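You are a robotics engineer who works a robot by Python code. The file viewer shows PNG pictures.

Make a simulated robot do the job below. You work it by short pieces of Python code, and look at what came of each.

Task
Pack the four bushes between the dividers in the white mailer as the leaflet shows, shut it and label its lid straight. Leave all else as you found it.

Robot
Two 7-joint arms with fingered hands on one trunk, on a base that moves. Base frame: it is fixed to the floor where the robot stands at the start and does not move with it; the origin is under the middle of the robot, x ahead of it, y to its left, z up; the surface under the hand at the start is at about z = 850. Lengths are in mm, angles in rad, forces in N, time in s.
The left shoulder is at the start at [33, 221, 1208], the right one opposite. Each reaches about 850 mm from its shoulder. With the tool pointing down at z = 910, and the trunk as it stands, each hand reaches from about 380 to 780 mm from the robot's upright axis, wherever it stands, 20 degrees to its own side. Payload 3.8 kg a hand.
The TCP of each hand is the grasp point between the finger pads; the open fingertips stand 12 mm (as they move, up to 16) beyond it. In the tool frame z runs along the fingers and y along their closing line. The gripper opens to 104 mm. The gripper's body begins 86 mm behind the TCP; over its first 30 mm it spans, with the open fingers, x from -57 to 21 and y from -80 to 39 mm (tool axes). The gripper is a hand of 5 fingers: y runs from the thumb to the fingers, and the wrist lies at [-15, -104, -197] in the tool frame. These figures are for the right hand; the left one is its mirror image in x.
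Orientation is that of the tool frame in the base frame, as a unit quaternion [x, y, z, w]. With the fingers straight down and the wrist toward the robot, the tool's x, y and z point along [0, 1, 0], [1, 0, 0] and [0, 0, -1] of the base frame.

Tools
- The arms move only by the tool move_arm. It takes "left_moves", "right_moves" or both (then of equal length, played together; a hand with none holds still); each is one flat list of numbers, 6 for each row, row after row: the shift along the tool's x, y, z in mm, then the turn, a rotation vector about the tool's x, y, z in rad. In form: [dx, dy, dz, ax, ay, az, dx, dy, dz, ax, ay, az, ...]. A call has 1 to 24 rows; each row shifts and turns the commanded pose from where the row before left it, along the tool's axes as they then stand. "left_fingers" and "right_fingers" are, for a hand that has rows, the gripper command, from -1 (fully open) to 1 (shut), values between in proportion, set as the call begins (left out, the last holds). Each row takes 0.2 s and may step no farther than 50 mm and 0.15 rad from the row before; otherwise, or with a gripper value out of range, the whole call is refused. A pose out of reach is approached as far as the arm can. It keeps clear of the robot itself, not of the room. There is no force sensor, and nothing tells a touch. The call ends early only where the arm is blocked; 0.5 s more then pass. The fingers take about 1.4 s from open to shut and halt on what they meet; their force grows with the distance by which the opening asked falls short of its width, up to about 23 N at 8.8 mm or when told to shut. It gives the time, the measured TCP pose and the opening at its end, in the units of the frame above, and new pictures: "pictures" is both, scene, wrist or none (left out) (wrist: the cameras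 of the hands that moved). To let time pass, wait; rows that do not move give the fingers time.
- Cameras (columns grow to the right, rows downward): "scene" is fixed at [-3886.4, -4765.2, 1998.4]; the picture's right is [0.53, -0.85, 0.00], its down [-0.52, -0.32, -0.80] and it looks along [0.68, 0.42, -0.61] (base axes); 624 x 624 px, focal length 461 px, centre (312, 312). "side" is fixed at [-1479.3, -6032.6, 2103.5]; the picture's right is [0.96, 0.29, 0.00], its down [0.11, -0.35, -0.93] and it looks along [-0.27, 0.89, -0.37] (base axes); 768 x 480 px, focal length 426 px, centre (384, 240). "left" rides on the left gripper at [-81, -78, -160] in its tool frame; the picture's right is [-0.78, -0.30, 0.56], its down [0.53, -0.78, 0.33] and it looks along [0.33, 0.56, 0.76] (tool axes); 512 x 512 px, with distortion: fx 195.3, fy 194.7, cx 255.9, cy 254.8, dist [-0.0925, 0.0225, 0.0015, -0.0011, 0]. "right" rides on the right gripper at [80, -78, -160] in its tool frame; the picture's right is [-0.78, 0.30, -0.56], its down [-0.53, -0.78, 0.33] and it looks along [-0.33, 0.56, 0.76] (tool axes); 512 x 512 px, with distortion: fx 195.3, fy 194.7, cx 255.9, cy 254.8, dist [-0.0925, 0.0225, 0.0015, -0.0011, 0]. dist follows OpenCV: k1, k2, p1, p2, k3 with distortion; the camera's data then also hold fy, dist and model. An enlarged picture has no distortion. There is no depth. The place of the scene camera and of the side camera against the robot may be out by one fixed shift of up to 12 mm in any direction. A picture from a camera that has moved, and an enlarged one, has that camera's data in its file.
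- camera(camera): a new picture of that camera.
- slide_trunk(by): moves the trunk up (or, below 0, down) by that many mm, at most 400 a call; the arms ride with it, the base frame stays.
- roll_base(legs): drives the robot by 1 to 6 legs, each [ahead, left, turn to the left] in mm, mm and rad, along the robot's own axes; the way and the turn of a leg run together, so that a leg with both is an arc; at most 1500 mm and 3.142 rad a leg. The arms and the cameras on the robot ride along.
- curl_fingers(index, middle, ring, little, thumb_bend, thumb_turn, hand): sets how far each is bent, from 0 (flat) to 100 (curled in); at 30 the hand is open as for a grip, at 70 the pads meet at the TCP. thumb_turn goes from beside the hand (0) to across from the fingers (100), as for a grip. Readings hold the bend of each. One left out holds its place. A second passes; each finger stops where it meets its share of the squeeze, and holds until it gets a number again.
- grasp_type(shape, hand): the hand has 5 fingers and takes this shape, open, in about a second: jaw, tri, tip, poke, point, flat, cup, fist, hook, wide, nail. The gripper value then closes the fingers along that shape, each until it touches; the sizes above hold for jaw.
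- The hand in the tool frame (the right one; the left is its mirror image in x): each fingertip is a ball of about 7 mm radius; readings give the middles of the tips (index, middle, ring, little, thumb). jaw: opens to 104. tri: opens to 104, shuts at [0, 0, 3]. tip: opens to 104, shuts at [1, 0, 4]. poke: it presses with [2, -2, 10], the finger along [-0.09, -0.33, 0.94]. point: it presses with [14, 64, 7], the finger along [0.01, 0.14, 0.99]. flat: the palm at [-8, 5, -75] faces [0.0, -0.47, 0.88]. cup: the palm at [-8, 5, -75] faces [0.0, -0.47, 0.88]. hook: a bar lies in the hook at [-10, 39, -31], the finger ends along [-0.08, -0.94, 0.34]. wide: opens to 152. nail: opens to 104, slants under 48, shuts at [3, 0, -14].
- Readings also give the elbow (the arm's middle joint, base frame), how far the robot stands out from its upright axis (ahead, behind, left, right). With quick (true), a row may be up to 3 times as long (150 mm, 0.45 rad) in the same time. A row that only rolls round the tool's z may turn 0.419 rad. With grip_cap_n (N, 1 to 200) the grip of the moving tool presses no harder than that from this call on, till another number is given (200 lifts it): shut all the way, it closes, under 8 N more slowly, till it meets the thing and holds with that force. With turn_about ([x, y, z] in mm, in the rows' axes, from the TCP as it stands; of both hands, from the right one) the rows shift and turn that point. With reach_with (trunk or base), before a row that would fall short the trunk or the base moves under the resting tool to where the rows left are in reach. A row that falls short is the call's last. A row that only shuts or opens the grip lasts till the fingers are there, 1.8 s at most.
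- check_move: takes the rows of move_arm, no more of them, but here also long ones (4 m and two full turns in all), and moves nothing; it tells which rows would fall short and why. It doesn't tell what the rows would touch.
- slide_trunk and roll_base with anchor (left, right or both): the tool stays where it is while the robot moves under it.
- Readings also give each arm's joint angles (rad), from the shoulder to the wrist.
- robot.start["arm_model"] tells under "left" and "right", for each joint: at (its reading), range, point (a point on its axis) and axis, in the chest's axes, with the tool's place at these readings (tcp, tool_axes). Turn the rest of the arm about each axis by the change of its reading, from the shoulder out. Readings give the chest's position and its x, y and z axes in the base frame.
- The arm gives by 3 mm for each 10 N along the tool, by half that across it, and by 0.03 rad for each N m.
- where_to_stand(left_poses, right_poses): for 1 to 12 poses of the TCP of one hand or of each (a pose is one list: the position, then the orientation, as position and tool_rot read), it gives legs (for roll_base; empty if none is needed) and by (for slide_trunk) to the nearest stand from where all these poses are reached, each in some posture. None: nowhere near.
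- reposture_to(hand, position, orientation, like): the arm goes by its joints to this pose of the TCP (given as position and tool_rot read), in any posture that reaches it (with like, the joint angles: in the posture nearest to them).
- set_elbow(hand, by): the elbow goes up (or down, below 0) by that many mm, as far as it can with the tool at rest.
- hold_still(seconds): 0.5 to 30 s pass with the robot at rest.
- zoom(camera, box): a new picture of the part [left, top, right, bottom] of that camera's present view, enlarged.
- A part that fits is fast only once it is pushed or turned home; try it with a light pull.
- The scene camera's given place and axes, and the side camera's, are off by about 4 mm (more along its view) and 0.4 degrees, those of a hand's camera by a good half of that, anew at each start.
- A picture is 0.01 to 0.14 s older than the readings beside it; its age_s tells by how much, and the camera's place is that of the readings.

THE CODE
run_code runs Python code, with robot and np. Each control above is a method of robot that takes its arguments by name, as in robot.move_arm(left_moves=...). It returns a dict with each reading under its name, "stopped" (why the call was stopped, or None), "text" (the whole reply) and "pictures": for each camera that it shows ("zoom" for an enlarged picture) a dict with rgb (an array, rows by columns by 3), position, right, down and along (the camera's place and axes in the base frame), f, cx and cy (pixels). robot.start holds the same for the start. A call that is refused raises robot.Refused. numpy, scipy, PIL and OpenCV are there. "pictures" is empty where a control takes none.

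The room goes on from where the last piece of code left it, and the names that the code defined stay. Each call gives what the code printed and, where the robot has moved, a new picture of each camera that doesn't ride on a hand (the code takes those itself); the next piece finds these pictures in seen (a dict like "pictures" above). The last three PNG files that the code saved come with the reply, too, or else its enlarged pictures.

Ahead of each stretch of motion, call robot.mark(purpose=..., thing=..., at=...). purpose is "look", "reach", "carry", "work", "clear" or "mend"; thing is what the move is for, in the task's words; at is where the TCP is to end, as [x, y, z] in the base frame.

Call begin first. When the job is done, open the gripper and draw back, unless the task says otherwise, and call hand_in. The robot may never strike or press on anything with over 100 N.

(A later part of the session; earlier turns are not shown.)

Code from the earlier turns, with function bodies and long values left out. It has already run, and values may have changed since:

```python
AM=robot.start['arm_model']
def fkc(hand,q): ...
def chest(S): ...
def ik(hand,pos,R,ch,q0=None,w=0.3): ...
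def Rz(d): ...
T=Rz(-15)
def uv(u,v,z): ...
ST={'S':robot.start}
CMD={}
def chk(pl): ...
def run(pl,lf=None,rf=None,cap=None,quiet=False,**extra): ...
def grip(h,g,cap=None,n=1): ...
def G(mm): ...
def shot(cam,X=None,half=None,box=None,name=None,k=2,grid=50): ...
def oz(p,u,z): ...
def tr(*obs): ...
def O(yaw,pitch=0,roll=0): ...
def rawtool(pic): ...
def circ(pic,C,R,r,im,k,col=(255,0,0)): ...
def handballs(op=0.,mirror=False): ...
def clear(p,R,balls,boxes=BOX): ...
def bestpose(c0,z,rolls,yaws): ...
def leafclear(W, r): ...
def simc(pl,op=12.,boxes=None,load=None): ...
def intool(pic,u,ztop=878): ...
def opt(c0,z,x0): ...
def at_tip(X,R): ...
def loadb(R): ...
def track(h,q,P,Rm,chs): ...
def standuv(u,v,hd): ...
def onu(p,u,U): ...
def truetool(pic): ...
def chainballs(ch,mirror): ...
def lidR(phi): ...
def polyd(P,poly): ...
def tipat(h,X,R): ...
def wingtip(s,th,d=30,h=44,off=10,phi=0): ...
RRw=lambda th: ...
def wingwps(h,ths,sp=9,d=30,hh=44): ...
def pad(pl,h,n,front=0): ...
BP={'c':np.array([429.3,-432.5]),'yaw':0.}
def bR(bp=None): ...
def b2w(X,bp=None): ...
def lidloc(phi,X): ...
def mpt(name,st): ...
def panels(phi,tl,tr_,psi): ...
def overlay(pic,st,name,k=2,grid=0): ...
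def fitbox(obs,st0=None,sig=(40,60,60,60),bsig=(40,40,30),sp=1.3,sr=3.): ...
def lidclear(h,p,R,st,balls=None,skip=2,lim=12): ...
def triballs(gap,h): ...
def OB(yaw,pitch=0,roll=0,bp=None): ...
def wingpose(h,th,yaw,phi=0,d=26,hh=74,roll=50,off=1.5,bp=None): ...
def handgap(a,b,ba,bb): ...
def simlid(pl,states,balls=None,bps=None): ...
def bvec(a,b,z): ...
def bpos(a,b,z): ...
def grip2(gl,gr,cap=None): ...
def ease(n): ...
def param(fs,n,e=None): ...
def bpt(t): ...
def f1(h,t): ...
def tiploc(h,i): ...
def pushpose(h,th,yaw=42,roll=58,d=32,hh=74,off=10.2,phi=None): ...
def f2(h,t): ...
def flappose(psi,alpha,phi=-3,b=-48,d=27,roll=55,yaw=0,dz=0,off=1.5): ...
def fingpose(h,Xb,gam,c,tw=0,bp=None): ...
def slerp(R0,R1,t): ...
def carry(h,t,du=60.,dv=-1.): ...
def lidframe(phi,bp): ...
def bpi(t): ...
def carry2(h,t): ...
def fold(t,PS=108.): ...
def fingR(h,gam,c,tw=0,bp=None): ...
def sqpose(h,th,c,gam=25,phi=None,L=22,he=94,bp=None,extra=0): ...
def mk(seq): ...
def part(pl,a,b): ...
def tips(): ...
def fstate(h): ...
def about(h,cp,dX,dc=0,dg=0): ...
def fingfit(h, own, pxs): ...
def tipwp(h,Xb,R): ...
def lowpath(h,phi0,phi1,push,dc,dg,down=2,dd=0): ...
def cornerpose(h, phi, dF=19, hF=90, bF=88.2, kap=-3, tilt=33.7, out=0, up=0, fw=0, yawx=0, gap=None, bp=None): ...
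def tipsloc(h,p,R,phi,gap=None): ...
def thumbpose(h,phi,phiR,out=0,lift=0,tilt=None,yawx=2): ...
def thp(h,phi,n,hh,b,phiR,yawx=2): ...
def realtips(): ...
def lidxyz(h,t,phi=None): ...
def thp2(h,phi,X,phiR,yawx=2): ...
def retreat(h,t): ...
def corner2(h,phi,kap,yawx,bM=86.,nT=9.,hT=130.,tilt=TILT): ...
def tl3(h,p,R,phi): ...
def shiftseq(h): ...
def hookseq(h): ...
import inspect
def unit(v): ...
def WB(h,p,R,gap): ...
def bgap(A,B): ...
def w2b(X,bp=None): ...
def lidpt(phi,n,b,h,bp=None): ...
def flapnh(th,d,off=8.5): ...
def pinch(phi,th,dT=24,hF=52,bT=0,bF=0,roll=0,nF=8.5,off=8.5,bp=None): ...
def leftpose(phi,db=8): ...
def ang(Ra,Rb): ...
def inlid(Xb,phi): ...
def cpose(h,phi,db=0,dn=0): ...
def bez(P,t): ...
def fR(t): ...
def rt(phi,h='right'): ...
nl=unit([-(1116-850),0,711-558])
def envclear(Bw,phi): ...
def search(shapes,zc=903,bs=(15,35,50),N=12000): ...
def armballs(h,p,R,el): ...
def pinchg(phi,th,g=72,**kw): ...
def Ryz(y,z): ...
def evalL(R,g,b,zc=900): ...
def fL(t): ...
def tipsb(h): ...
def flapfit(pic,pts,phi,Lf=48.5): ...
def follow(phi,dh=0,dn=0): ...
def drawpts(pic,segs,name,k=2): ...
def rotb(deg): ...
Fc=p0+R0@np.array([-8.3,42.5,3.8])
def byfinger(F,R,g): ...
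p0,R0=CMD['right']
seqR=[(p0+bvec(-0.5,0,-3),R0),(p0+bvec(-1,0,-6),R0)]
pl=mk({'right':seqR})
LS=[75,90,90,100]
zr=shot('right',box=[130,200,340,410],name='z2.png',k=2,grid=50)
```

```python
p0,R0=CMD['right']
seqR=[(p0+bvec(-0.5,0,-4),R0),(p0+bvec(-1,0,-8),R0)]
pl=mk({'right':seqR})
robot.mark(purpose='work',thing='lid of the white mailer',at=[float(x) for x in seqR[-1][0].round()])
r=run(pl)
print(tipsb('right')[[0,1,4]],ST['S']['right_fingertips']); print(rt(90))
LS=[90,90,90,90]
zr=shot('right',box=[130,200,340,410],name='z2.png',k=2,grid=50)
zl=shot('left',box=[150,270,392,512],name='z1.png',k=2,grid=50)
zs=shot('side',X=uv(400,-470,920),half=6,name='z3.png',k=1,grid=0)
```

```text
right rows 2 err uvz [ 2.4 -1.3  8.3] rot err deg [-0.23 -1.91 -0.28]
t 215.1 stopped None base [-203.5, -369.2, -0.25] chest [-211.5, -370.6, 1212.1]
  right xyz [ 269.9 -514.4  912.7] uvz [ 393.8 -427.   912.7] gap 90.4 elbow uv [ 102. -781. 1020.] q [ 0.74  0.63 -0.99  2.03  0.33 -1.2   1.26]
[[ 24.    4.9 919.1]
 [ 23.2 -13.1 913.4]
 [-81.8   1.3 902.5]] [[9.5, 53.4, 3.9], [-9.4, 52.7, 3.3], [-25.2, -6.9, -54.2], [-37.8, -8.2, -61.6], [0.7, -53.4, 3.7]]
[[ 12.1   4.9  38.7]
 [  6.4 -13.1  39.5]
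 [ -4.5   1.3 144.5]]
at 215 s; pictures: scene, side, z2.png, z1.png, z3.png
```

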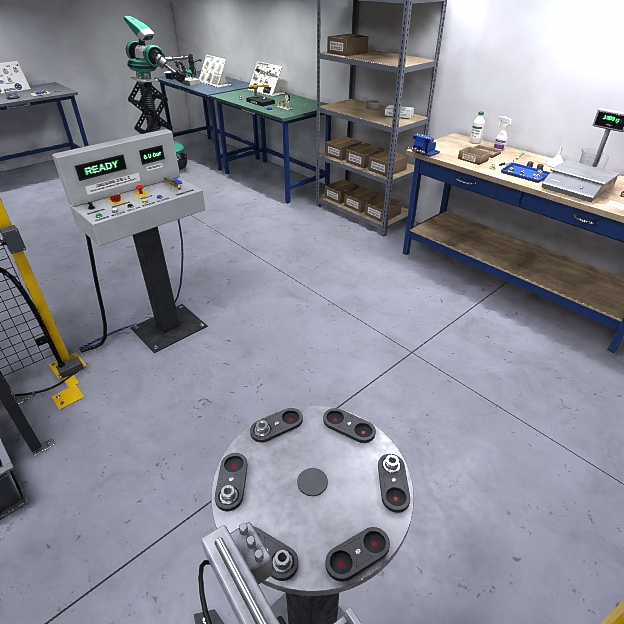

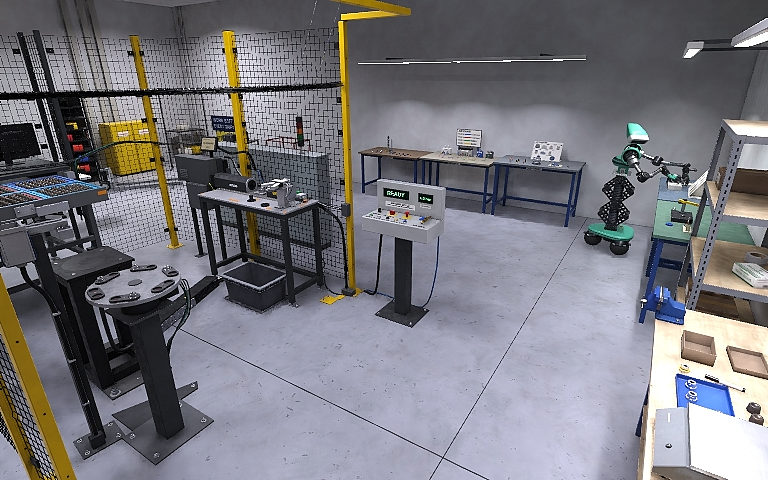

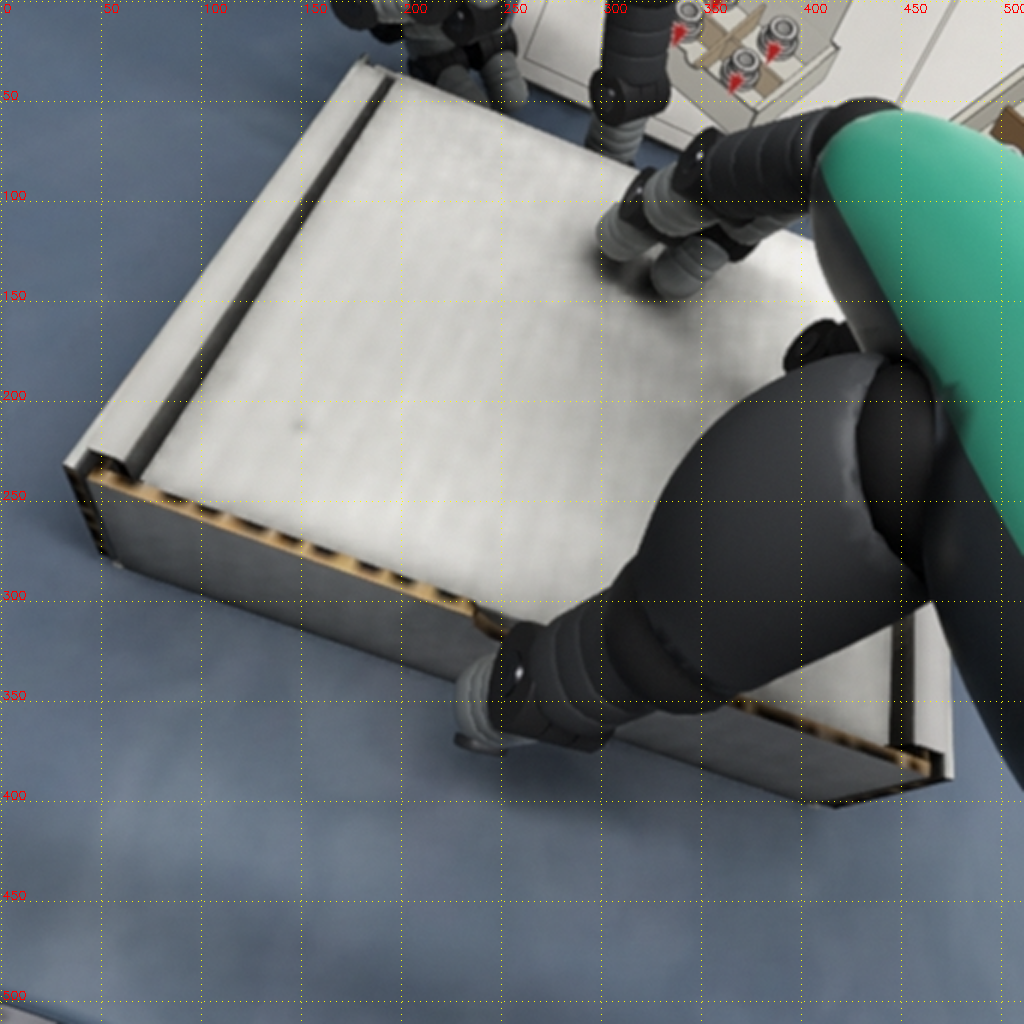

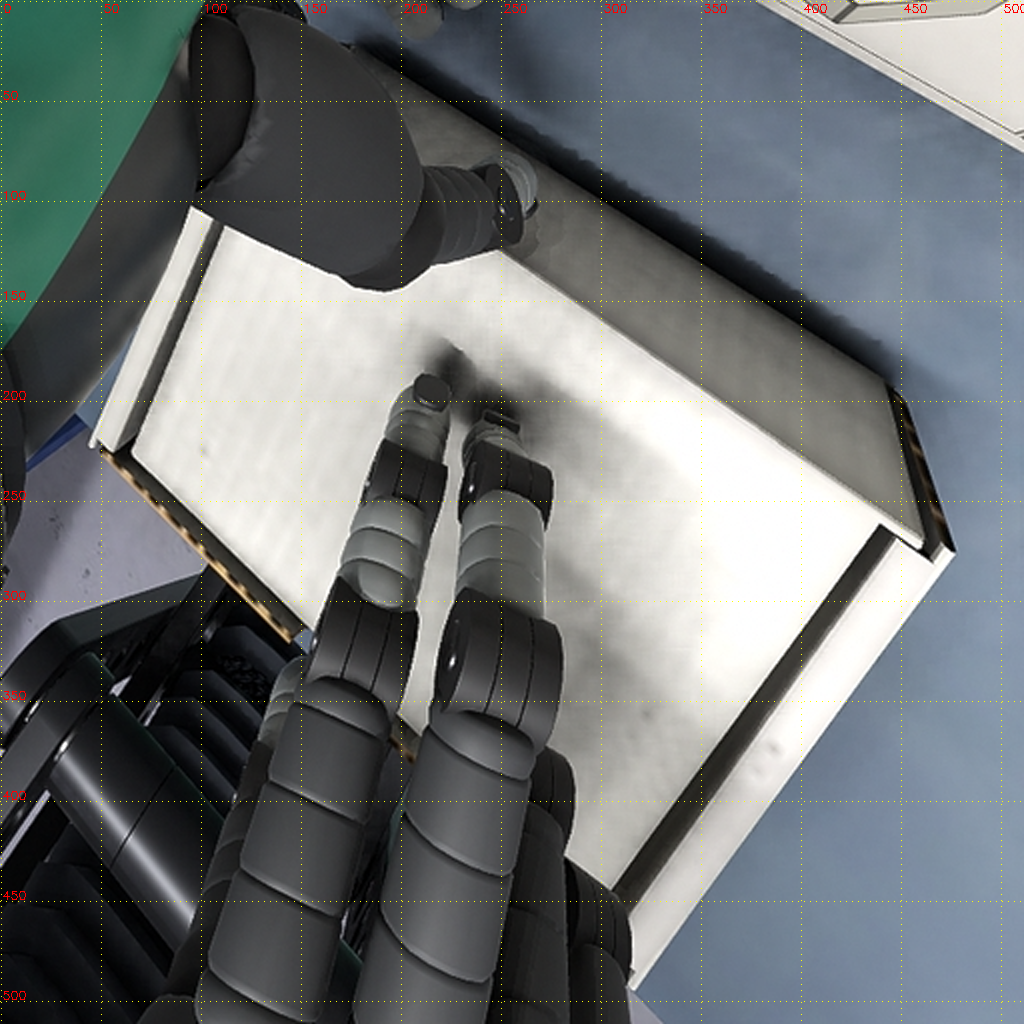

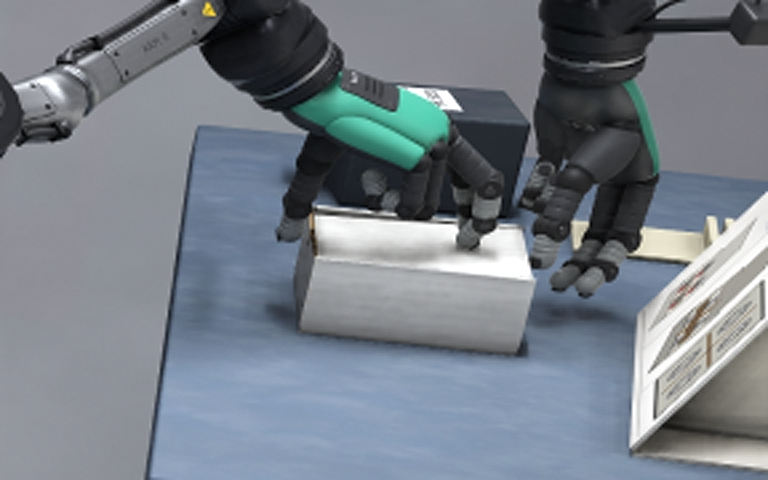

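```python
LS=[92,90,90,90]
fitbox(obs=[(zr,(32,232.5),'oFL'),(zr,(476,389),'oFR'),(zl,(477.5,275.5),'oBR'),(zl,(44,222),'oFL'),(zl,(67,228),('lid',78,124,1.5))],sig=(40,1,1,1))
Bm=T@bR(BP)
def sdbox(U,c,half,yaw=0):
    Y=(U-c)@Rz(yaw); d=np.abs(Y)-half
    return np.linalg.norm(np.maximum(d,0),axis=1)+np.minimum(d.max(1),0)
print(Rz(7).round(2))
LAB=dict(M=np.array([341,-5.4,926.5]),yaw=7.0)
def env2(Bw,label=True):
    U=Bw[:,:3]@T; r=Bw[:,3]; e=Rz(LAB['yaw'])[:,0]; out={}
    out['box']=sdbox(U,np.r_[BP['c'],878.5],[65,89.3,28.5],BP['yaw'])-r
    out['disp']=sdbox(U,LAB['M']+e*(26+65)-[0,0,38.5],[65,56,38],LAB['yaw'])-r
    if label: out['label']=sdbox(U,LAB['M']+e*50,[50,38,0.3],LAB['yaw'])-r
    out['table']=sdbox(U,np.array([680,-400,825]),[400,600,25])-r
    dn=(U-[558,0,850])@nl; dv=np.maximum(U[:,1]+357,0); out['leaf']=np.where(dn>0,np.hypot(dn,dv),dv)-r
    return {k:(round(float(v.min())),int(v.argmin())) for k,v in out.items() if v.min()<40}
e=T@Rz(7)[:,0]
RG=O(7,84); pG=T@LAB['M']+e*7; pP=pG-e*42
p0,R0=CMD['left']; print('turn',ang(R0,RG))
N=15
def fL(t):
    pos=bez([p0,p0+T@[12,5,125],uv(470,-270,1010),uv(330,-130,1010),uv(285,-25,945),pP],t)
    return pos,slerp(R0,RG,np.clip((t*N-0.8)/(N-0.8),0,1))
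seqL=[fL((i+1)/N) for i in range(N)]
# right: lift, level the fingers, close up
pr0,Rr0=CMD['right']
RW=OB(12,-6,4); print(ang(Rr0,RW),(Bm.T@RW).round(2))
pW=bpos(28,-8,975)
def fR(t):
    s=min(1,t*N/6)
    return bez([pr0,pr0+[0,0,55],pW],s),slerp(Rr0,RW,np.clip((s*6-1)/5,0,1))
seqR=[fR((i+1)/N) for i in range(N)]
qL=np.array(ST['S']['left_joint angles']); qR=np.array(ST['S']['right_joint angles']); ch=chest(ST['S'])
def simboth(seqL,seqR,gL,gR,label=True):
    ql,qr=np.array(ST['S']['left_joint angles']),np.array(ST['S']['right_joint angles']); pl_,pr_=CMD['left'],CMD['right']; ch=chest(ST['S'])
    for i,((p,R),(p2,R2)) in enumerate(zip(seqL,seqR)):
        ql,e1,el=ik('left',p,R,ch,ql); qr,e2,el2=ik('right',p2,R2,ch,qr)
        A_=np.vstack([WB('left',p,R,gL(i)),armballs('left',p,R,el)]); B_=np.vstack([WB('right',p2,R2,gR(i)),armballs('right',p2,R2,el2)])
        print(i+1,(T.T@p).round(),round(np.linalg.norm(p-pl_[0])),round(ang(pl_[1],R),1),env2(A_,label),'| R',round(np.linalg.norm(p2-pr_[0])),round(ang(pr_[1],R2),1),env2(B_,label),'hands',round(bgap(A_,B_)[0]),'e',round(e1,1),round(e2,1),ql.round(1))
        pl_,pr_=(p,R),(p2,R2)
simboth(seqL,seqR,lambda i:max(26,40-10*i),lambda i:max(20,91-15*i))
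```

```text
res [0.4 0.6 0.6 0.7 0.7]
box [ 419.6 -424.5    1.5] phi,wL,wR,flap [93.1 90.  90.  90. ] [[-0.5, 1.1, -0.3, -0.8, -0.1, 0.7], [-0.0, -0.4, 1.3, 0.8, -0.2, -0.3]]
[[ 0.99 -0.12  0.  ]
 [ 0.12  0.99  0.  ]
 [ 0.    0.    1.  ]]
turn 117.52730302084743
23.89891704090676 [[-0.2   0.97 -0.12]
 [ 0.98  0.21  0.05]
 [ 0.07 -0.1  -0.99]]
1 [ 511. -377.  926.] 37 1.7 {'box': (24, 15)} | R 17 0.0 {'box': (6, 30)} hands 27 e 0.0 0.0 [ 1.3  0.  -1.   0.8  0.7 -1.7  1.6]
2 [ 506. -363.  953.] 31 8.3 {'box': (38, 30)} | R 16 4.8 {'box': (17, 15)} hands 32 e 0.0 0.0 [ 1.3  0.1 -1.   1.1  0.6 -1.8  1.7]
3 [ 496. -342.  972.] 30 8.3 {} | R 15 4.8 {'box': (30, 30)} hands 31 e 0.0 0.0 [ 1.3  0.2 -1.1  1.3  0.6 -1.8  1.7]
4 [ 481. -316.  985.] 33 8.3 {} | R 15 4.8 {} hands 4 e 0.0 0.0 [ 1.2  0.4 -1.1  1.6  0.5 -1.8  1.8]
5 [ 461. -286.  993.] 37 8.3 {} | R 17 4.8 {} hands -15 e 0.0 0.0 [ 1.2  0.5 -1.1  1.8  0.4 -1.8  1.8]
6 [ 438. -253.  996.] 40 8.3 {} | R 18 4.8 {} hands -26 e 0.0 0.0 [ 1.2  0.7 -1.2  2.   0.3 -1.8  1.8]
7 [ 414. -218.  996.] 43 8.3 {} | R 0 0.0 {} hands 10 e 0.0 0.0 [ 1.1  0.9 -1.3  2.2  0.2 -1.8  1.8]
8 [ 389. -182.  992.] 44 8.3 {} | R 0 0.0 {} hands 67 e 0.0 0.0 [ 1.   1.  -1.3  2.3 -0.  -1.7  1.9]
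9 [ 365. -147.  986.] 43 8.3 {} | R 0 0.0 {} hands 126 e 0.0 0.0 [ 1.   1.2 -1.4  2.4 -0.3 -1.6  2. ]
10 [ 344. -114.  977.] 41 8.3 {} | R 0 0.0 {} hands 184 e 0.0 0.0 [ 0.9  1.4 -1.5  2.4 -0.5 -1.5  2.1]
11 [326. -83. 967.] 37 8.3 {} | R 0 0.0 {} hands 239 e 0.0 0.0 [ 0.8  1.5 -1.6  2.4 -0.8 -1.5  2.3]
12 [312. -56. 956.] 32 8.3 {'label': (37, 15)} | R 0 0.0 {} hands 290 e 0.0 0.0 [ 0.7  1.5 -1.7  2.3 -1.1 -1.5  2.4]
13 [304. -35. 945.] 26 8.3 {'label': (37, 15)} | R 0 0.0 {} hands 336 e 0.0 0.0 [ 0.7  1.5 -1.7  2.1 -1.3 -1.6  2.5]
14 [302. -19. 934.] 19 8.3 {'label': (34, 30)} | R 0 0.0 {} hands 368 e 0.0 0.0 [ 0.7  1.4 -1.7  2.  -1.4 -1.6  2.6]
15 [306. -10. 926.] 13 8.3 {'label': (28, 30), 'table': (35, 22)} | R 0 0.0 {} hands 380 e 0.0 0.0 [ 0.7  1.3 -1.7  1.8 -1.5 -1.7  2.7]
at 215 s; pictures: none, as the robot has not moved
```

```python
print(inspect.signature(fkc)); print({k:(np.round(v,2).tolist() if k!='range' else '') for k,v in AM['left'].items()})
def family(h,p,R,n=60):
    rg_=np.array(AM[h]['range']); rng=np.random.default_rng(0); sols=[]
    for _ in range(n):
        q,e,el=ik(h,p,R,ch,rg_[:,0]+(rg_[:,1]-rg_[:,0])*rng.random(7))
        if e<0.5 and not any(np.abs(q-s[0]).max()<0.35 for s in sols): sols.append((q,T.T@el))
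    return sorted(sols,key=lambda s:s[1][2])
RLay=OB(0,66); pLay=bpos(-43,0,936)
for nm,(p,R) in dict(pick=(pG,RG),lay=(pLay,RLay)).items():
    print(nm)
    for q,el in family('left',p,R): print('  ',q.round(1),el.round())
```

```text
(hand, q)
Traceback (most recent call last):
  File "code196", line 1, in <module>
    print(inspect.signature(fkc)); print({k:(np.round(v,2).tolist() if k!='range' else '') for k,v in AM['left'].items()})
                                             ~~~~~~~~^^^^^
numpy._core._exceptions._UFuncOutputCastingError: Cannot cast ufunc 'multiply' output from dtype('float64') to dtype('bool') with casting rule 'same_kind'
at 215 s; pictures: none, as the robot has not moved
```

```python
def family(h,p,R,n=80):
    rg_=np.array(AM[h]['range']); rng=np.random.default_rng(0); sols=[]
    for _ in range(n):
        q,e,el=ik(h,p,R,ch,rg_[:,0]+(rg_[:,1]-rg_[:,0])*rng.random(7))
        if e<0.5 and not any(np.abs(q-s[0]).max()<0.4 for s in sols): sols.append((q,T.T@el))
    return sorted(sols,key=lambda s:s[1][2])
print(np.array(AM['left']['range']).round(2).tolist())
RLay=OB(0,66); pLay=bpos(-43,0,936)
for nm,(p,R) in dict(pick=(pG,RG),lay=(pLay,RLay)).items():
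    print(nm)
    for q,el in family('left',p,R): print('  ',q.round(1),el.round())
print(ST['S']['stands out'])
```

```text
[[-1.15, 2.97], [-0.4, 2.57], [-2.57, 2.57], [0.03, 2.51], [-2.86, 2.86], [-2.01, 2.01], [-3.0, 3.0]]
pick
   [-0.1 -0.1  0.6  1.7 -0.6  0.9  0.8] [-110. -215.  919.]
   [-0.1 -0.2  0.7  1.7  2.4 -0.9 -2.3] [ -91. -236.  920.]
   [ 0.1 -0.4  0.9  1.7 -1.   1.1  1. ] [ -50. -270.  927.]
   [-0.3  0.3  0.3  1.7  0.2  0.8  0.2] [-160. -104.  943.]
   [-0.4  0.6  0.1  1.7  0.7  0.9 -0.1] [-159.  -31.  979.]
   [-0.4  0.8 -0.1  1.7 -2.2 -1.   2.9] [-144.   10. 1008.]
   [ 1.1 -0.4  2.1  1.7 -1.9  1.9  1.1] [ 155. -276. 1043.]
   [-0.3  1.  -0.4  1.7  1.2  1.2 -0.4] [-111.   49. 1046.]
   [ 1.2 -0.3  2.3  1.7  1.1 -2.  -2.1] [ 178. -253. 1067.]
   [-0.1  1.2 -0.6  1.7 -1.7 -1.4  2.7] [ -81.   68. 1072.]
   [ 0.1  1.2 -1.   1.7  1.5  1.5 -0.5] [ -51.   78. 1094.]
   [ 0.3  1.3 -1.2  1.7 -1.6 -1.5  2.7] [ -42.   80. 1100.]
   [ 0.6  1.3 -1.6  1.7  1.6  1.6 -0.4] [ -20.   82. 1114.]
   [ 0.7  1.3 -1.7  1.7 -1.5 -1.6  2.7] [ -13.   82. 1118.]
   [ 0.9  1.3 -2.   1.7  1.7  1.7 -0.4] [   4.   81. 1127.]
   [ 1.2  1.2 -2.2  1.7 -1.3 -1.8  2.7] [  23.   77. 1137.]
   [ 1.4  1.1 -2.5  1.7  1.9  1.9 -0.4] [  49.   69. 1148.]
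lay
   [-0.2 -0.1 -0.6  1.8 -2.1 -0.6  1.8] [-121. -236.  923.]
   [-0.2 -0.2 -0.6  1.8  0.9  0.5 -1.3] [-136. -260.  931.]
   [ 0.3  0.3 -1.1  1.8  1.7  1.1 -1.5] [   1. -125.  932.]
   [ 0.3  0.3 -1.1  1.8 -1.4 -1.2  1.6] [   7. -122.  935.]
   [-0.4 -0.4 -0.4  1.8 -2.8 -0.4  2.3] [-157. -315.  957.]
   [-0.4 -0.4 -0.4  1.8  0.3  0.4 -0.9] [-157. -315.  957.]
   [ 0.8  0.4 -1.6  1.8 -1.1 -1.6  1.7] [107. -99. 995.]
   [ 1.2  0.3 -2.   1.8  2.4  1.8 -1.2] [ 177. -123. 1068.]
   [ 1.3  0.3 -2.1  1.8 -0.7 -1.9  2. ] [ 188. -133. 1085.]
[663.0, 389.0, 360.0, 445.0]
at 215 s; pictures: none, as the robot has not moved
```

```python
N=16
def fL(t):
    pos=bez([p0,p0+T@[15,25,130],uv(500,-190,1010),uv(330,-110,1015),uv(280,-25,950),pP],t)
    return pos,slerp(R0,RG,np.clip((t*N-1.6)/(N-1.6),0,1))
seqL=[fL((i+1)/N) for i in range(N)]
pW=bpos(5,-45,975); RW=Rr0
def fR(t):
    s=min(1,t*N/5)
    return bez([pr0,pr0+[0,0,55],pW],s),RW
seqR=[fR((i+1)/N) for i in range(N)]
simboth(seqL,seqR,lambda i:max(26,40-10*i),lambda i:91)
pl=mk({'left':seqL,'right':seqR}); chk(pl)
```

```text
1 [ 513. -370.  926.] 38 0.0 {'box': (25, 15)} | R 21 0.0 {'box': (9, 30)} hands 35 e 0.0 0.0 [ 1.3  0.  -1.   0.8  0.7 -1.7  1.6]
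2 [ 512. -349.  952.] 34 3.3 {'box': (39, 30)} | R 19 0.0 {'box': (22, 15)} hands 55 e 0.0 0.0 [ 1.3  0.1 -1.   0.9  0.7 -1.8  1.6]
3 [ 505. -322.  972.] 33 8.2 {} | R 18 0.0 {'box': (34, 15)} hands 82 e 0.0 0.0 [ 1.3  0.2 -1.   1.2  0.6 -1.8  1.7]
4 [ 494. -292.  985.] 35 8.2 {} | R 19 0.0 {} hands 83 e 0.0 0.0 [ 1.2  0.4 -1.   1.4  0.6 -1.8  1.7]
5 [ 478. -261.  994.] 37 8.2 {} | R 21 0.0 {} hands 83 e 0.0 0.0 [ 1.2  0.5 -1.1  1.7  0.5 -1.8  1.7]
6 [ 458. -228.  998.] 38 8.2 {} | R 0 0.0 {} hands 97 e 0.0 0.0 [ 1.1  0.7 -1.1  1.9  0.4 -1.8  1.7]
7 [ 435. -196.  999.] 39 8.2 {} | R 0 0.0 {} hands 99 e 0.0 0.0 [ 1.1  0.9 -1.1  2.1  0.3 -1.7  1.8]
8 [ 411. -166.  997.] 39 8.2 {} | R 0 0.0 {} hands 114 e 0.0 0.0 [ 1.   1.  -1.2  2.2  0.2 -1.6  1.8]
9 [ 386. -137.  993.] 38 8.2 {} | R 0 0.0 {} hands 145 e 0.0 0.0 [ 0.9  1.2 -1.2  2.4 -0.  -1.6  1.9]
10 [ 362. -110.  986.] 37 8.2 {} | R 0 0.0 {} hands 186 e 0.0 0.0 [ 0.9  1.4 -1.3  2.4 -0.3 -1.5  2. ]
11 [340. -85. 978.] 34 8.2 {} | R 0 0.0 {} hands 231 e 0.0 0.0 [ 0.8  1.5 -1.4  2.4 -0.6 -1.4  2.2]
12 [323. -63. 968.] 30 8.2 {'label': (39, 15)} | R 0 0.0 {} hands 277 e 0.0 0.0 [ 0.7  1.5 -1.5  2.4 -0.8 -1.4  2.3]
13 [310. -45. 957.] 25 8.2 {'label': (36, 15)} | R 0 0.0 {} hands 321 e 0.0 0.0 [ 0.6  1.5 -1.5  2.3 -1.1 -1.5  2.4]
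14 [302. -29. 946.] 21 8.2 {'label': (38, 15)} | R 0 0.0 {} hands 360 e 0.0 0.0 [ 0.6  1.5 -1.6  2.1 -1.3 -1.6  2.5]
15 [301. -17. 935.] 16 8.2 {'label': (35, 30)} | R 0 0.0 {} hands 384 e 0.0 0.0 [ 0.6  1.4 -1.6  2.  -1.4 -1.6  2.6]
16 [306. -10. 926.] 12 8.2 {'label': (28, 30), 'table': (35, 22)} | R 0 0.0 {} hands 404 e 0.0 0.0 [ 0.6  1.3 -1.6  1.8 -1.5 -1.7  2.7]
every row is in reach
left fingertips at the last pose, as now bent (base frame): [[297.0, -98.0, 951.0], [300.0, -81.0, 951.0], [239.0, -56.0, 924.0], [235.0, -44.0, 923.0], [292.0, -89.0, 897.0]]
right fingertips at the last pose, as now bent (base frame): [[344.0, -568.0, 980.0], [339.0, -585.0, 975.0], [268.0, -601.0, 1019.0], [263.0, -614.0, 1021.0], [240.0, -549.0, 968.0]]
at 215 s; pictures: scene, side
```

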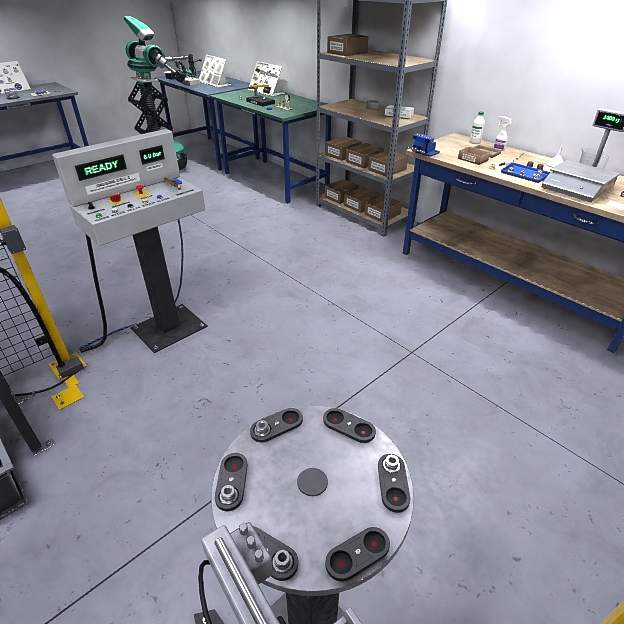

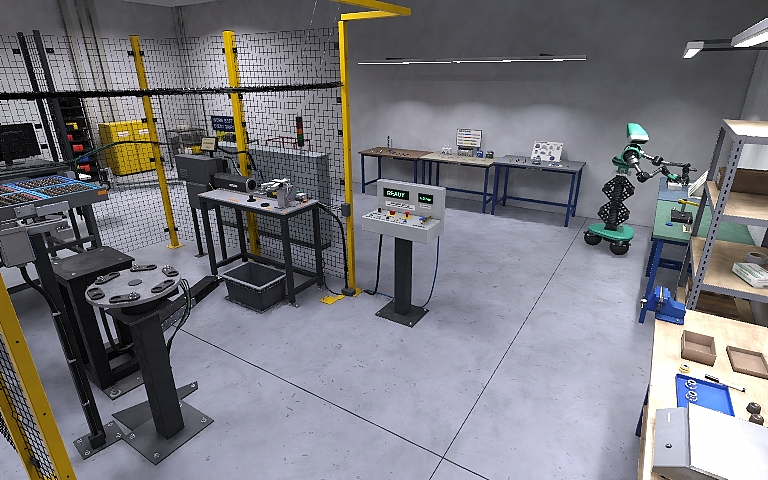

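```python
def labcorners(L_=LAB):
    e=Rz(L_['yaw']); return np.array([T@(L_['M']+e@[x,y,0]) for x,y in [(0,38),(0,-38),(100,-38),(100,38)]])
def simview(p,R,X,h='left',g=26):
    c=np.array([-81,-78,-160.]); ax=np.array([[-0.78,-0.30,0.56],[0.53,-0.78,0.33],[0.33,0.56,0.76]])
    if h=='right': c=np.array([80,-78,-160.]); ax=np.array([[-0.78,0.30,-0.56],[-0.53,-0.78,0.33],[-0.33,0.56,0.76]])
    Xt=(X-p)@R; Y=(Xt-c)@ax.T; px=256+195*Y[:,:2]/Y[:,2:]
    B=triballs(g,h)[:95]; occ=[]
    for x in Xt:
        d=unit(x-c); s=(B[:,:3]-c)@d; dist=np.linalg.norm(B[:,:3]-c-s[:,None]*d,axis=1)
        occ.append(bool(((dist<B[:,3]*1.15)&(s>0)&(s<np.linalg.norm(x-c))).any()))
    return px.round().tolist(),occ,(T.T@(p+R@c)).round()
for i in range(6,16): print(i+1,*simview(*seqL[i],labcorners()))
```

```text
7 [[148.0, 326.0], [173.0, 339.0], [207.0, 284.0], [181.0, 279.0]] [True, True, True, True] [ 380. -311. 1148.]
8 [[163.0, 332.0], [191.0, 343.0], [226.0, 287.0], [198.0, 284.0]] [True, True, True, True] [ 334. -288. 1130.]
9 [[179.0, 334.0], [211.0, 342.0], [246.0, 288.0], [215.0, 288.0]] [True, True, False, True] [ 290. -264. 1106.]
10 [[195.0, 333.0], [232.0, 337.0], [265.0, 288.0], [231.0, 291.0]] [True, True, False, False] [ 249. -241. 1078.]
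11 [[211.0, 331.0], [253.0, 329.0], [282.0, 286.0], [246.0, 293.0]] [True, True, False, False] [ 213. -217. 1046.]
12 [[225.0, 326.0], [272.0, 318.0], [298.0, 285.0], [259.0, 295.0]] [True, True, False, False] [ 183. -193. 1011.]
13 [[237.0, 321.0], [287.0, 307.0], [310.0, 284.0], [270.0, 297.0]] [True, False, False, False] [ 161. -170.  974.]
14 [[246.0, 316.0], [298.0, 296.0], [319.0, 284.0], [278.0, 300.0]] [True, False, False, False] [ 148. -149.  937.]
15 [[250.0, 312.0], [304.0, 286.0], [324.0, 285.0], [282.0, 305.0]] [True, False, False, False] [ 144. -128.  900.]
16 [[249.0, 309.0], [304.0, 278.0], [326.0, 288.0], [283.0, 311.0]] [True, False, False, False] [ 150. -110.  866.]
at 215 s; pictures: none, as the robot has not moved
```

```python
robot.mark(purpose='reach',thing='label on the dispenser',at=[float(x) for x in pG.round()])
r=run(part(pl,0,13),lf=G(28))
zl=shot('left',box=[215,240,335,360],name='z1.png',k=2,grid=50)
C_=labcorners(); drawpts(zl,[(list(C_)+[C_[0]],(255,0,0))],'z1.png')
zr=shot('right',box=[120,170,340,390],name='z2.png',k=2,grid=50)
zs=shot('side',X=uv(400,-470,920),half=6,name='z3.png',k=1,grid=0)
```

```text
left rows 13 err uvz [-0.4 -2.  -1.5] rot err deg [ 0.12 -0.13 -0.05]
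right rows 13 err uvz [ 0.5 -0.7  1.9] rot err deg [-0.22 -0.14 -0.38]
t 218.8 stopped None base [-203.5, -369.2, -0.25] chest [-210.1, -371.5, 1209.4]
  left xyz [ 286.6 -125.   955.4] uvz [309.2 -46.6 955.4] gap 28.9 elbow uv [ -52.  101. 1177.] q [ 0.62  1.54 -1.55  2.27 -1.1  -1.49  2.44]
  right xyz [ 290.1 -564.4  976.9] uvz [ 426.3 -470.1  976.9] gap 90.9 elbow uv [ 118. -802. 1052.] q [ 0.85  0.7  -0.85  2.01  0.59 -1.26  1.12]
at 219 s; pictures: scene, side, z1.png, z2.png, z3.png
```

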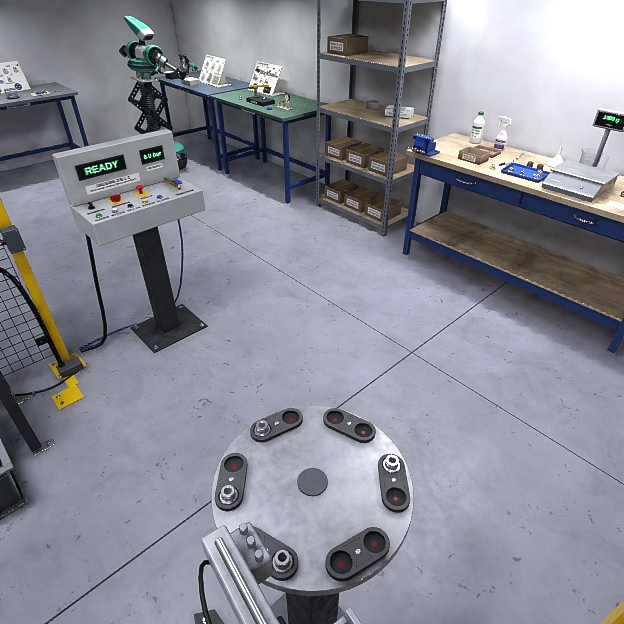

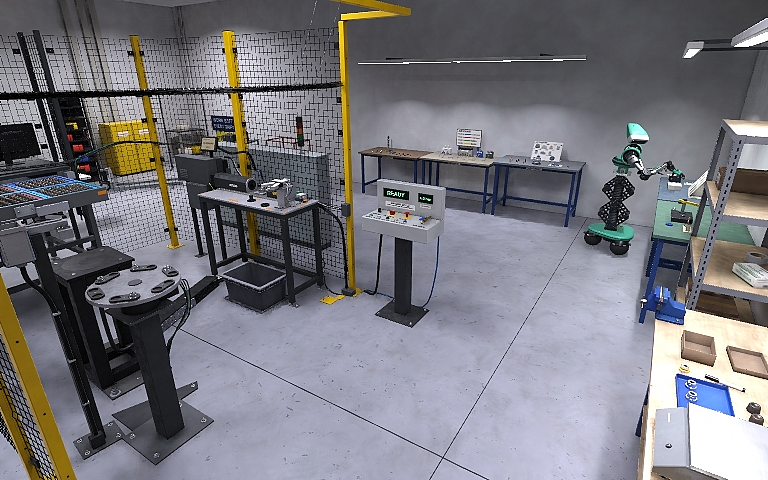

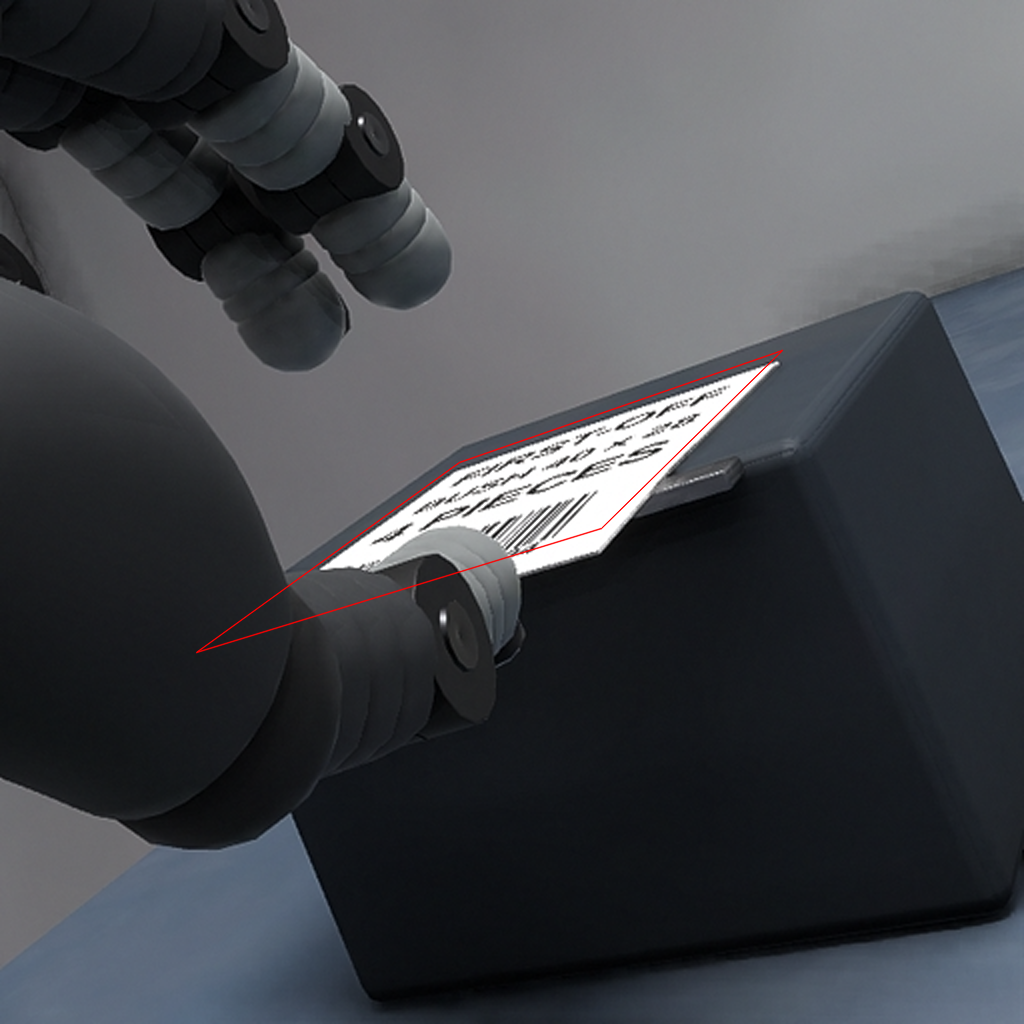

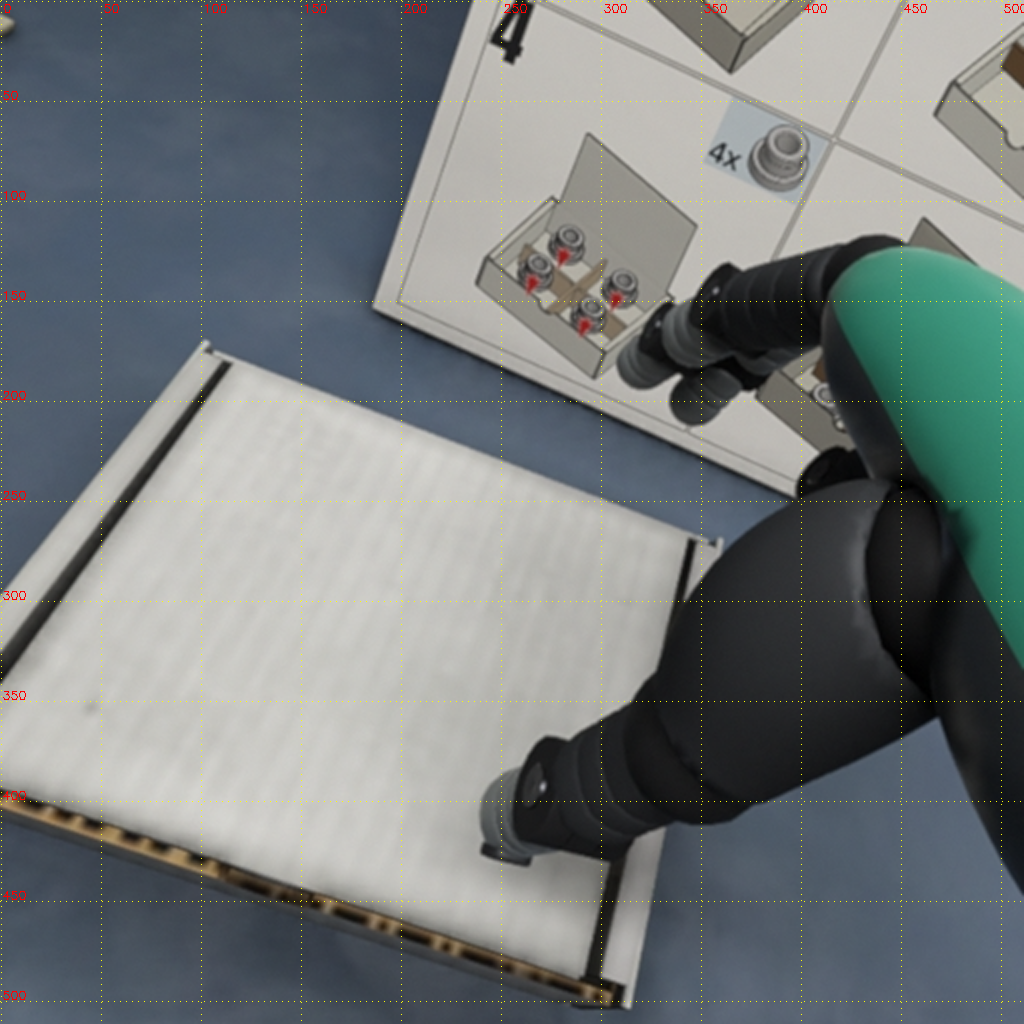

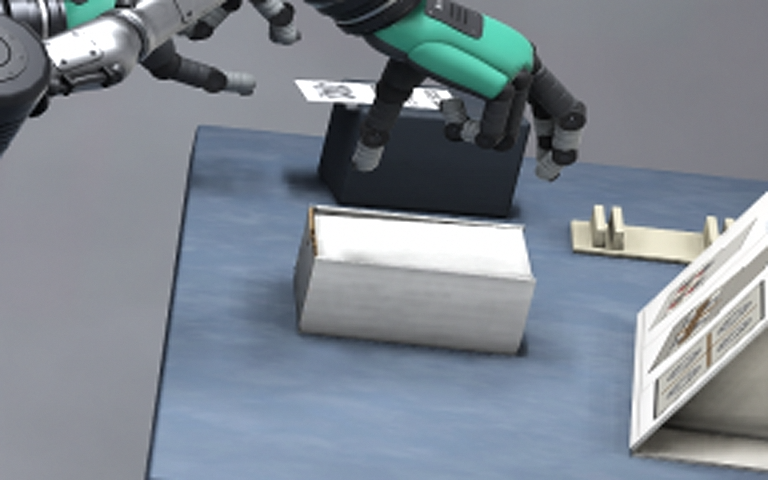

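```python
zl13=zl
r=run({'left':part(pl,13,16)['left']})
zl=shot('left',box=[215,240,335,360],name='z1.png',k=2,grid=50)
drawpts(zl,[(list(C_)+[C_[0]],(255,0,0))],'z2.png')
print(ST['S']['left_fingertips'])
```

```text
left rows 3 err uvz [ 0.9 -1.6 -0.9] rot err deg [-0.06 -0.04  0.08]
t 220.0 stopped None base [-203.5, -369.1, -0.25] chest [-210.0, -371.2, 1209.4]
  left xyz [293.8 -90.4 925.6] uvz [307.2 -11.3 925.6] gap 28.9 elbow uv [ -33.   87. 1123.] q [ 0.55  1.35 -1.6   1.78 -1.52 -1.71  2.66]
[[-8.1, 20.9, 3.9], [9.4, 21.6, 4.2], [24.9, -7.0, -55.6], [35.4, -7.4, -61.7], [0.1, -21.8, 2.8]]
at 220 s; pictures: scene, side, z1.png, z2.png
```

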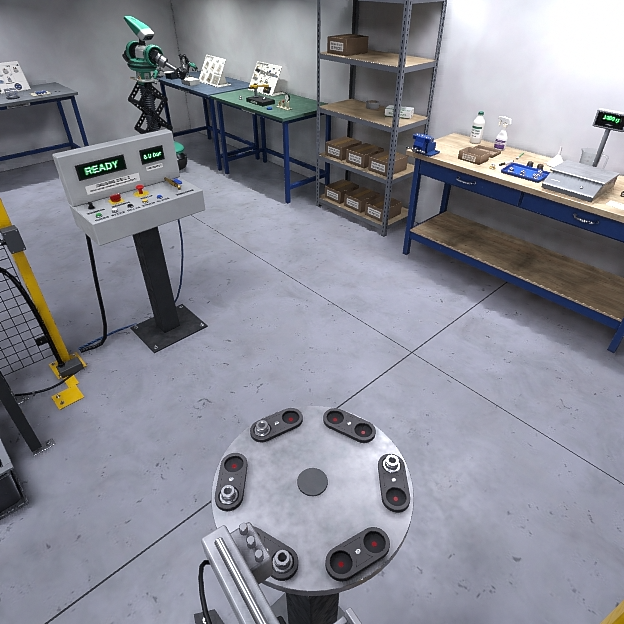

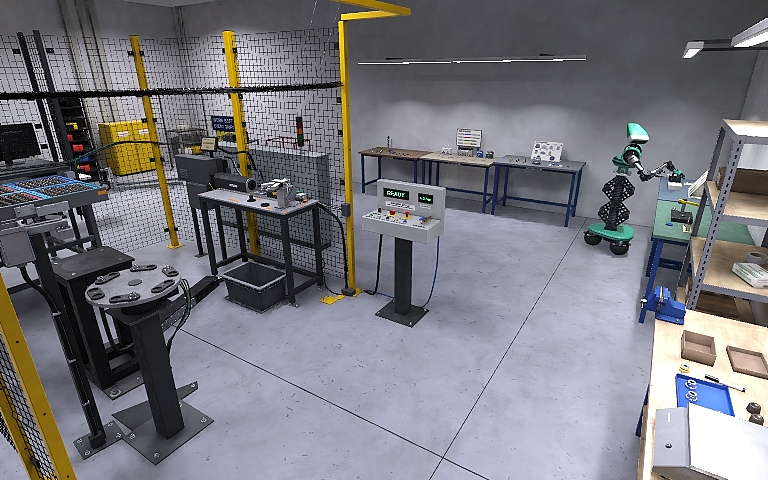

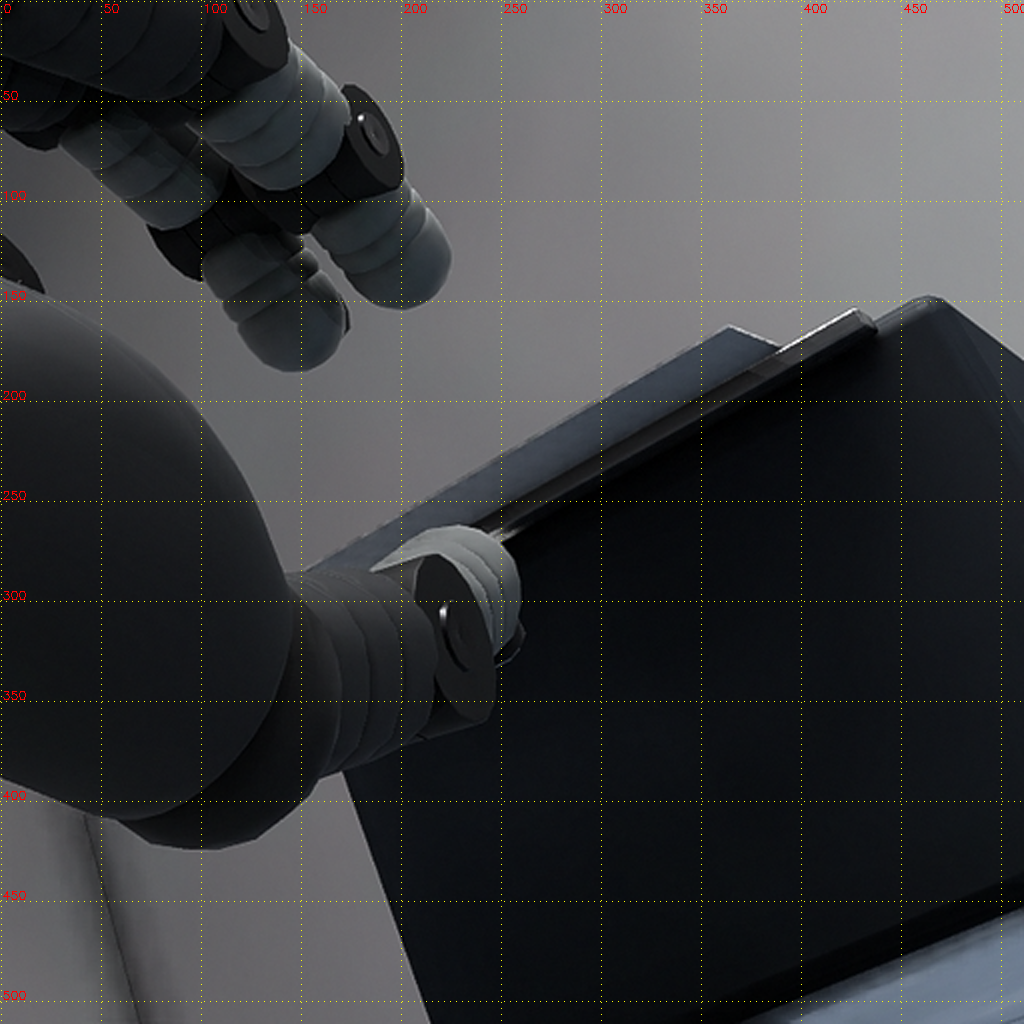

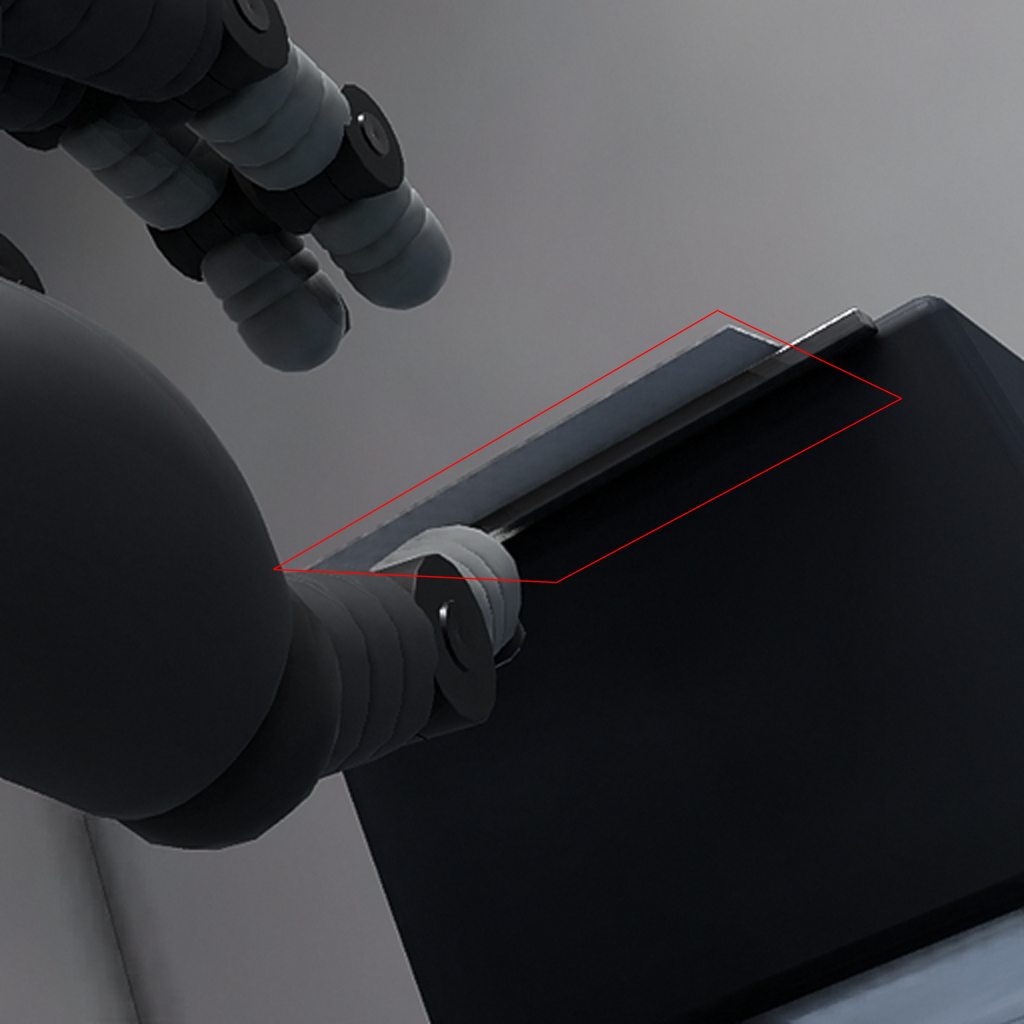

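```python
c1=tr((zl13,(300,276)),(zl,(365,163.5))); print(c1)
c2=tr((zl13,(366,230.5)),(zl,(428,155))); print(c2)
print(oz(zl13,(389,181.5),924.5))
print((T.T@C_.T).T.round(1))
```

```text
(array([343.7, -43.5, 923.5]), [0.8, 0.8])
(array([372.3, -51.6, 924.4]), [0.2, 0.2])
[443.9 -29.6 924.5]
[[336.4  32.3 926.5]
 [345.6 -43.1 926.5]
 [444.9 -30.9 926.5]
 [435.6  44.5 926.5]]
at 220 s; pictures: none, as the robot has not moved
```

```python
LAB=dict(M=np.array([339.4,-5.7,924.3]),yaw=7.3)
e=T@Rz(7.3)[:,0]; RG=O(7.3,86); pG=T@LAB['M']+e*7.5+[0,0,0.6]
pl=mk({'left':[(pG-e*20,slerp(CMD['left'][1],RG,0.6)),(pG-e*5,RG),(pG,RG)]})
robot.mark(purpose='reach',thing='label on the dispenser',at=[float(x) for x in pG.round()])
r=run(pl)
za=shot('left',box=[215,240,335,360],name='z1.png',k=2,grid=50)
grip('left',1.0,10)
print(ST['S']['left_fingertips'],ST['S']['left_finger_gap'])
zl=shot('left',box=[215,240,335,360],name='z2.png',k=2,grid=50)
zs=shot('side',X=uv(380,-10,925),half=6,name='z3.png',k=1,grid=0)
```

```text
left rows 3 err uvz [ 0.6 -0.9 -1.4] rot err deg [-0.19 -0.08  0.19]
t 220.9 stopped None base [-203.5, -369.1, -0.25] chest [-210.0, -371.1, 1209.3]
  left xyz [334.1 -95.4 923.5] uvz [347.4  -5.7 923.5] gap 28.9 elbow uv [ -11.   79. 1109.] q [ 0.64  1.26 -1.62  1.66 -1.49 -1.67  2.69]
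left gap 0.2 bend [70.0, 70.0, 95.0, 97.0, 71.0, 100.0] tips [[-8.6, 7.3, 4.3], [8.4, 6.9, 3.5], [24.9, -7.0, -55.6], [35.4, -7.4, -61.7], [-0.4, -6.7, 2.5]] None uvz [347.1  -5.9 923.8]
[[-8.6, 7.3, 4.3], [8.4, 6.9, 3.5], [24.9, -7.0, -55.6], [35.4, -7.4, -61.7], [-0.4, -6.7, 2.5]] 0.2
at 223 s; pictures: scene, side, z1.png, z2.png, z3.png
```

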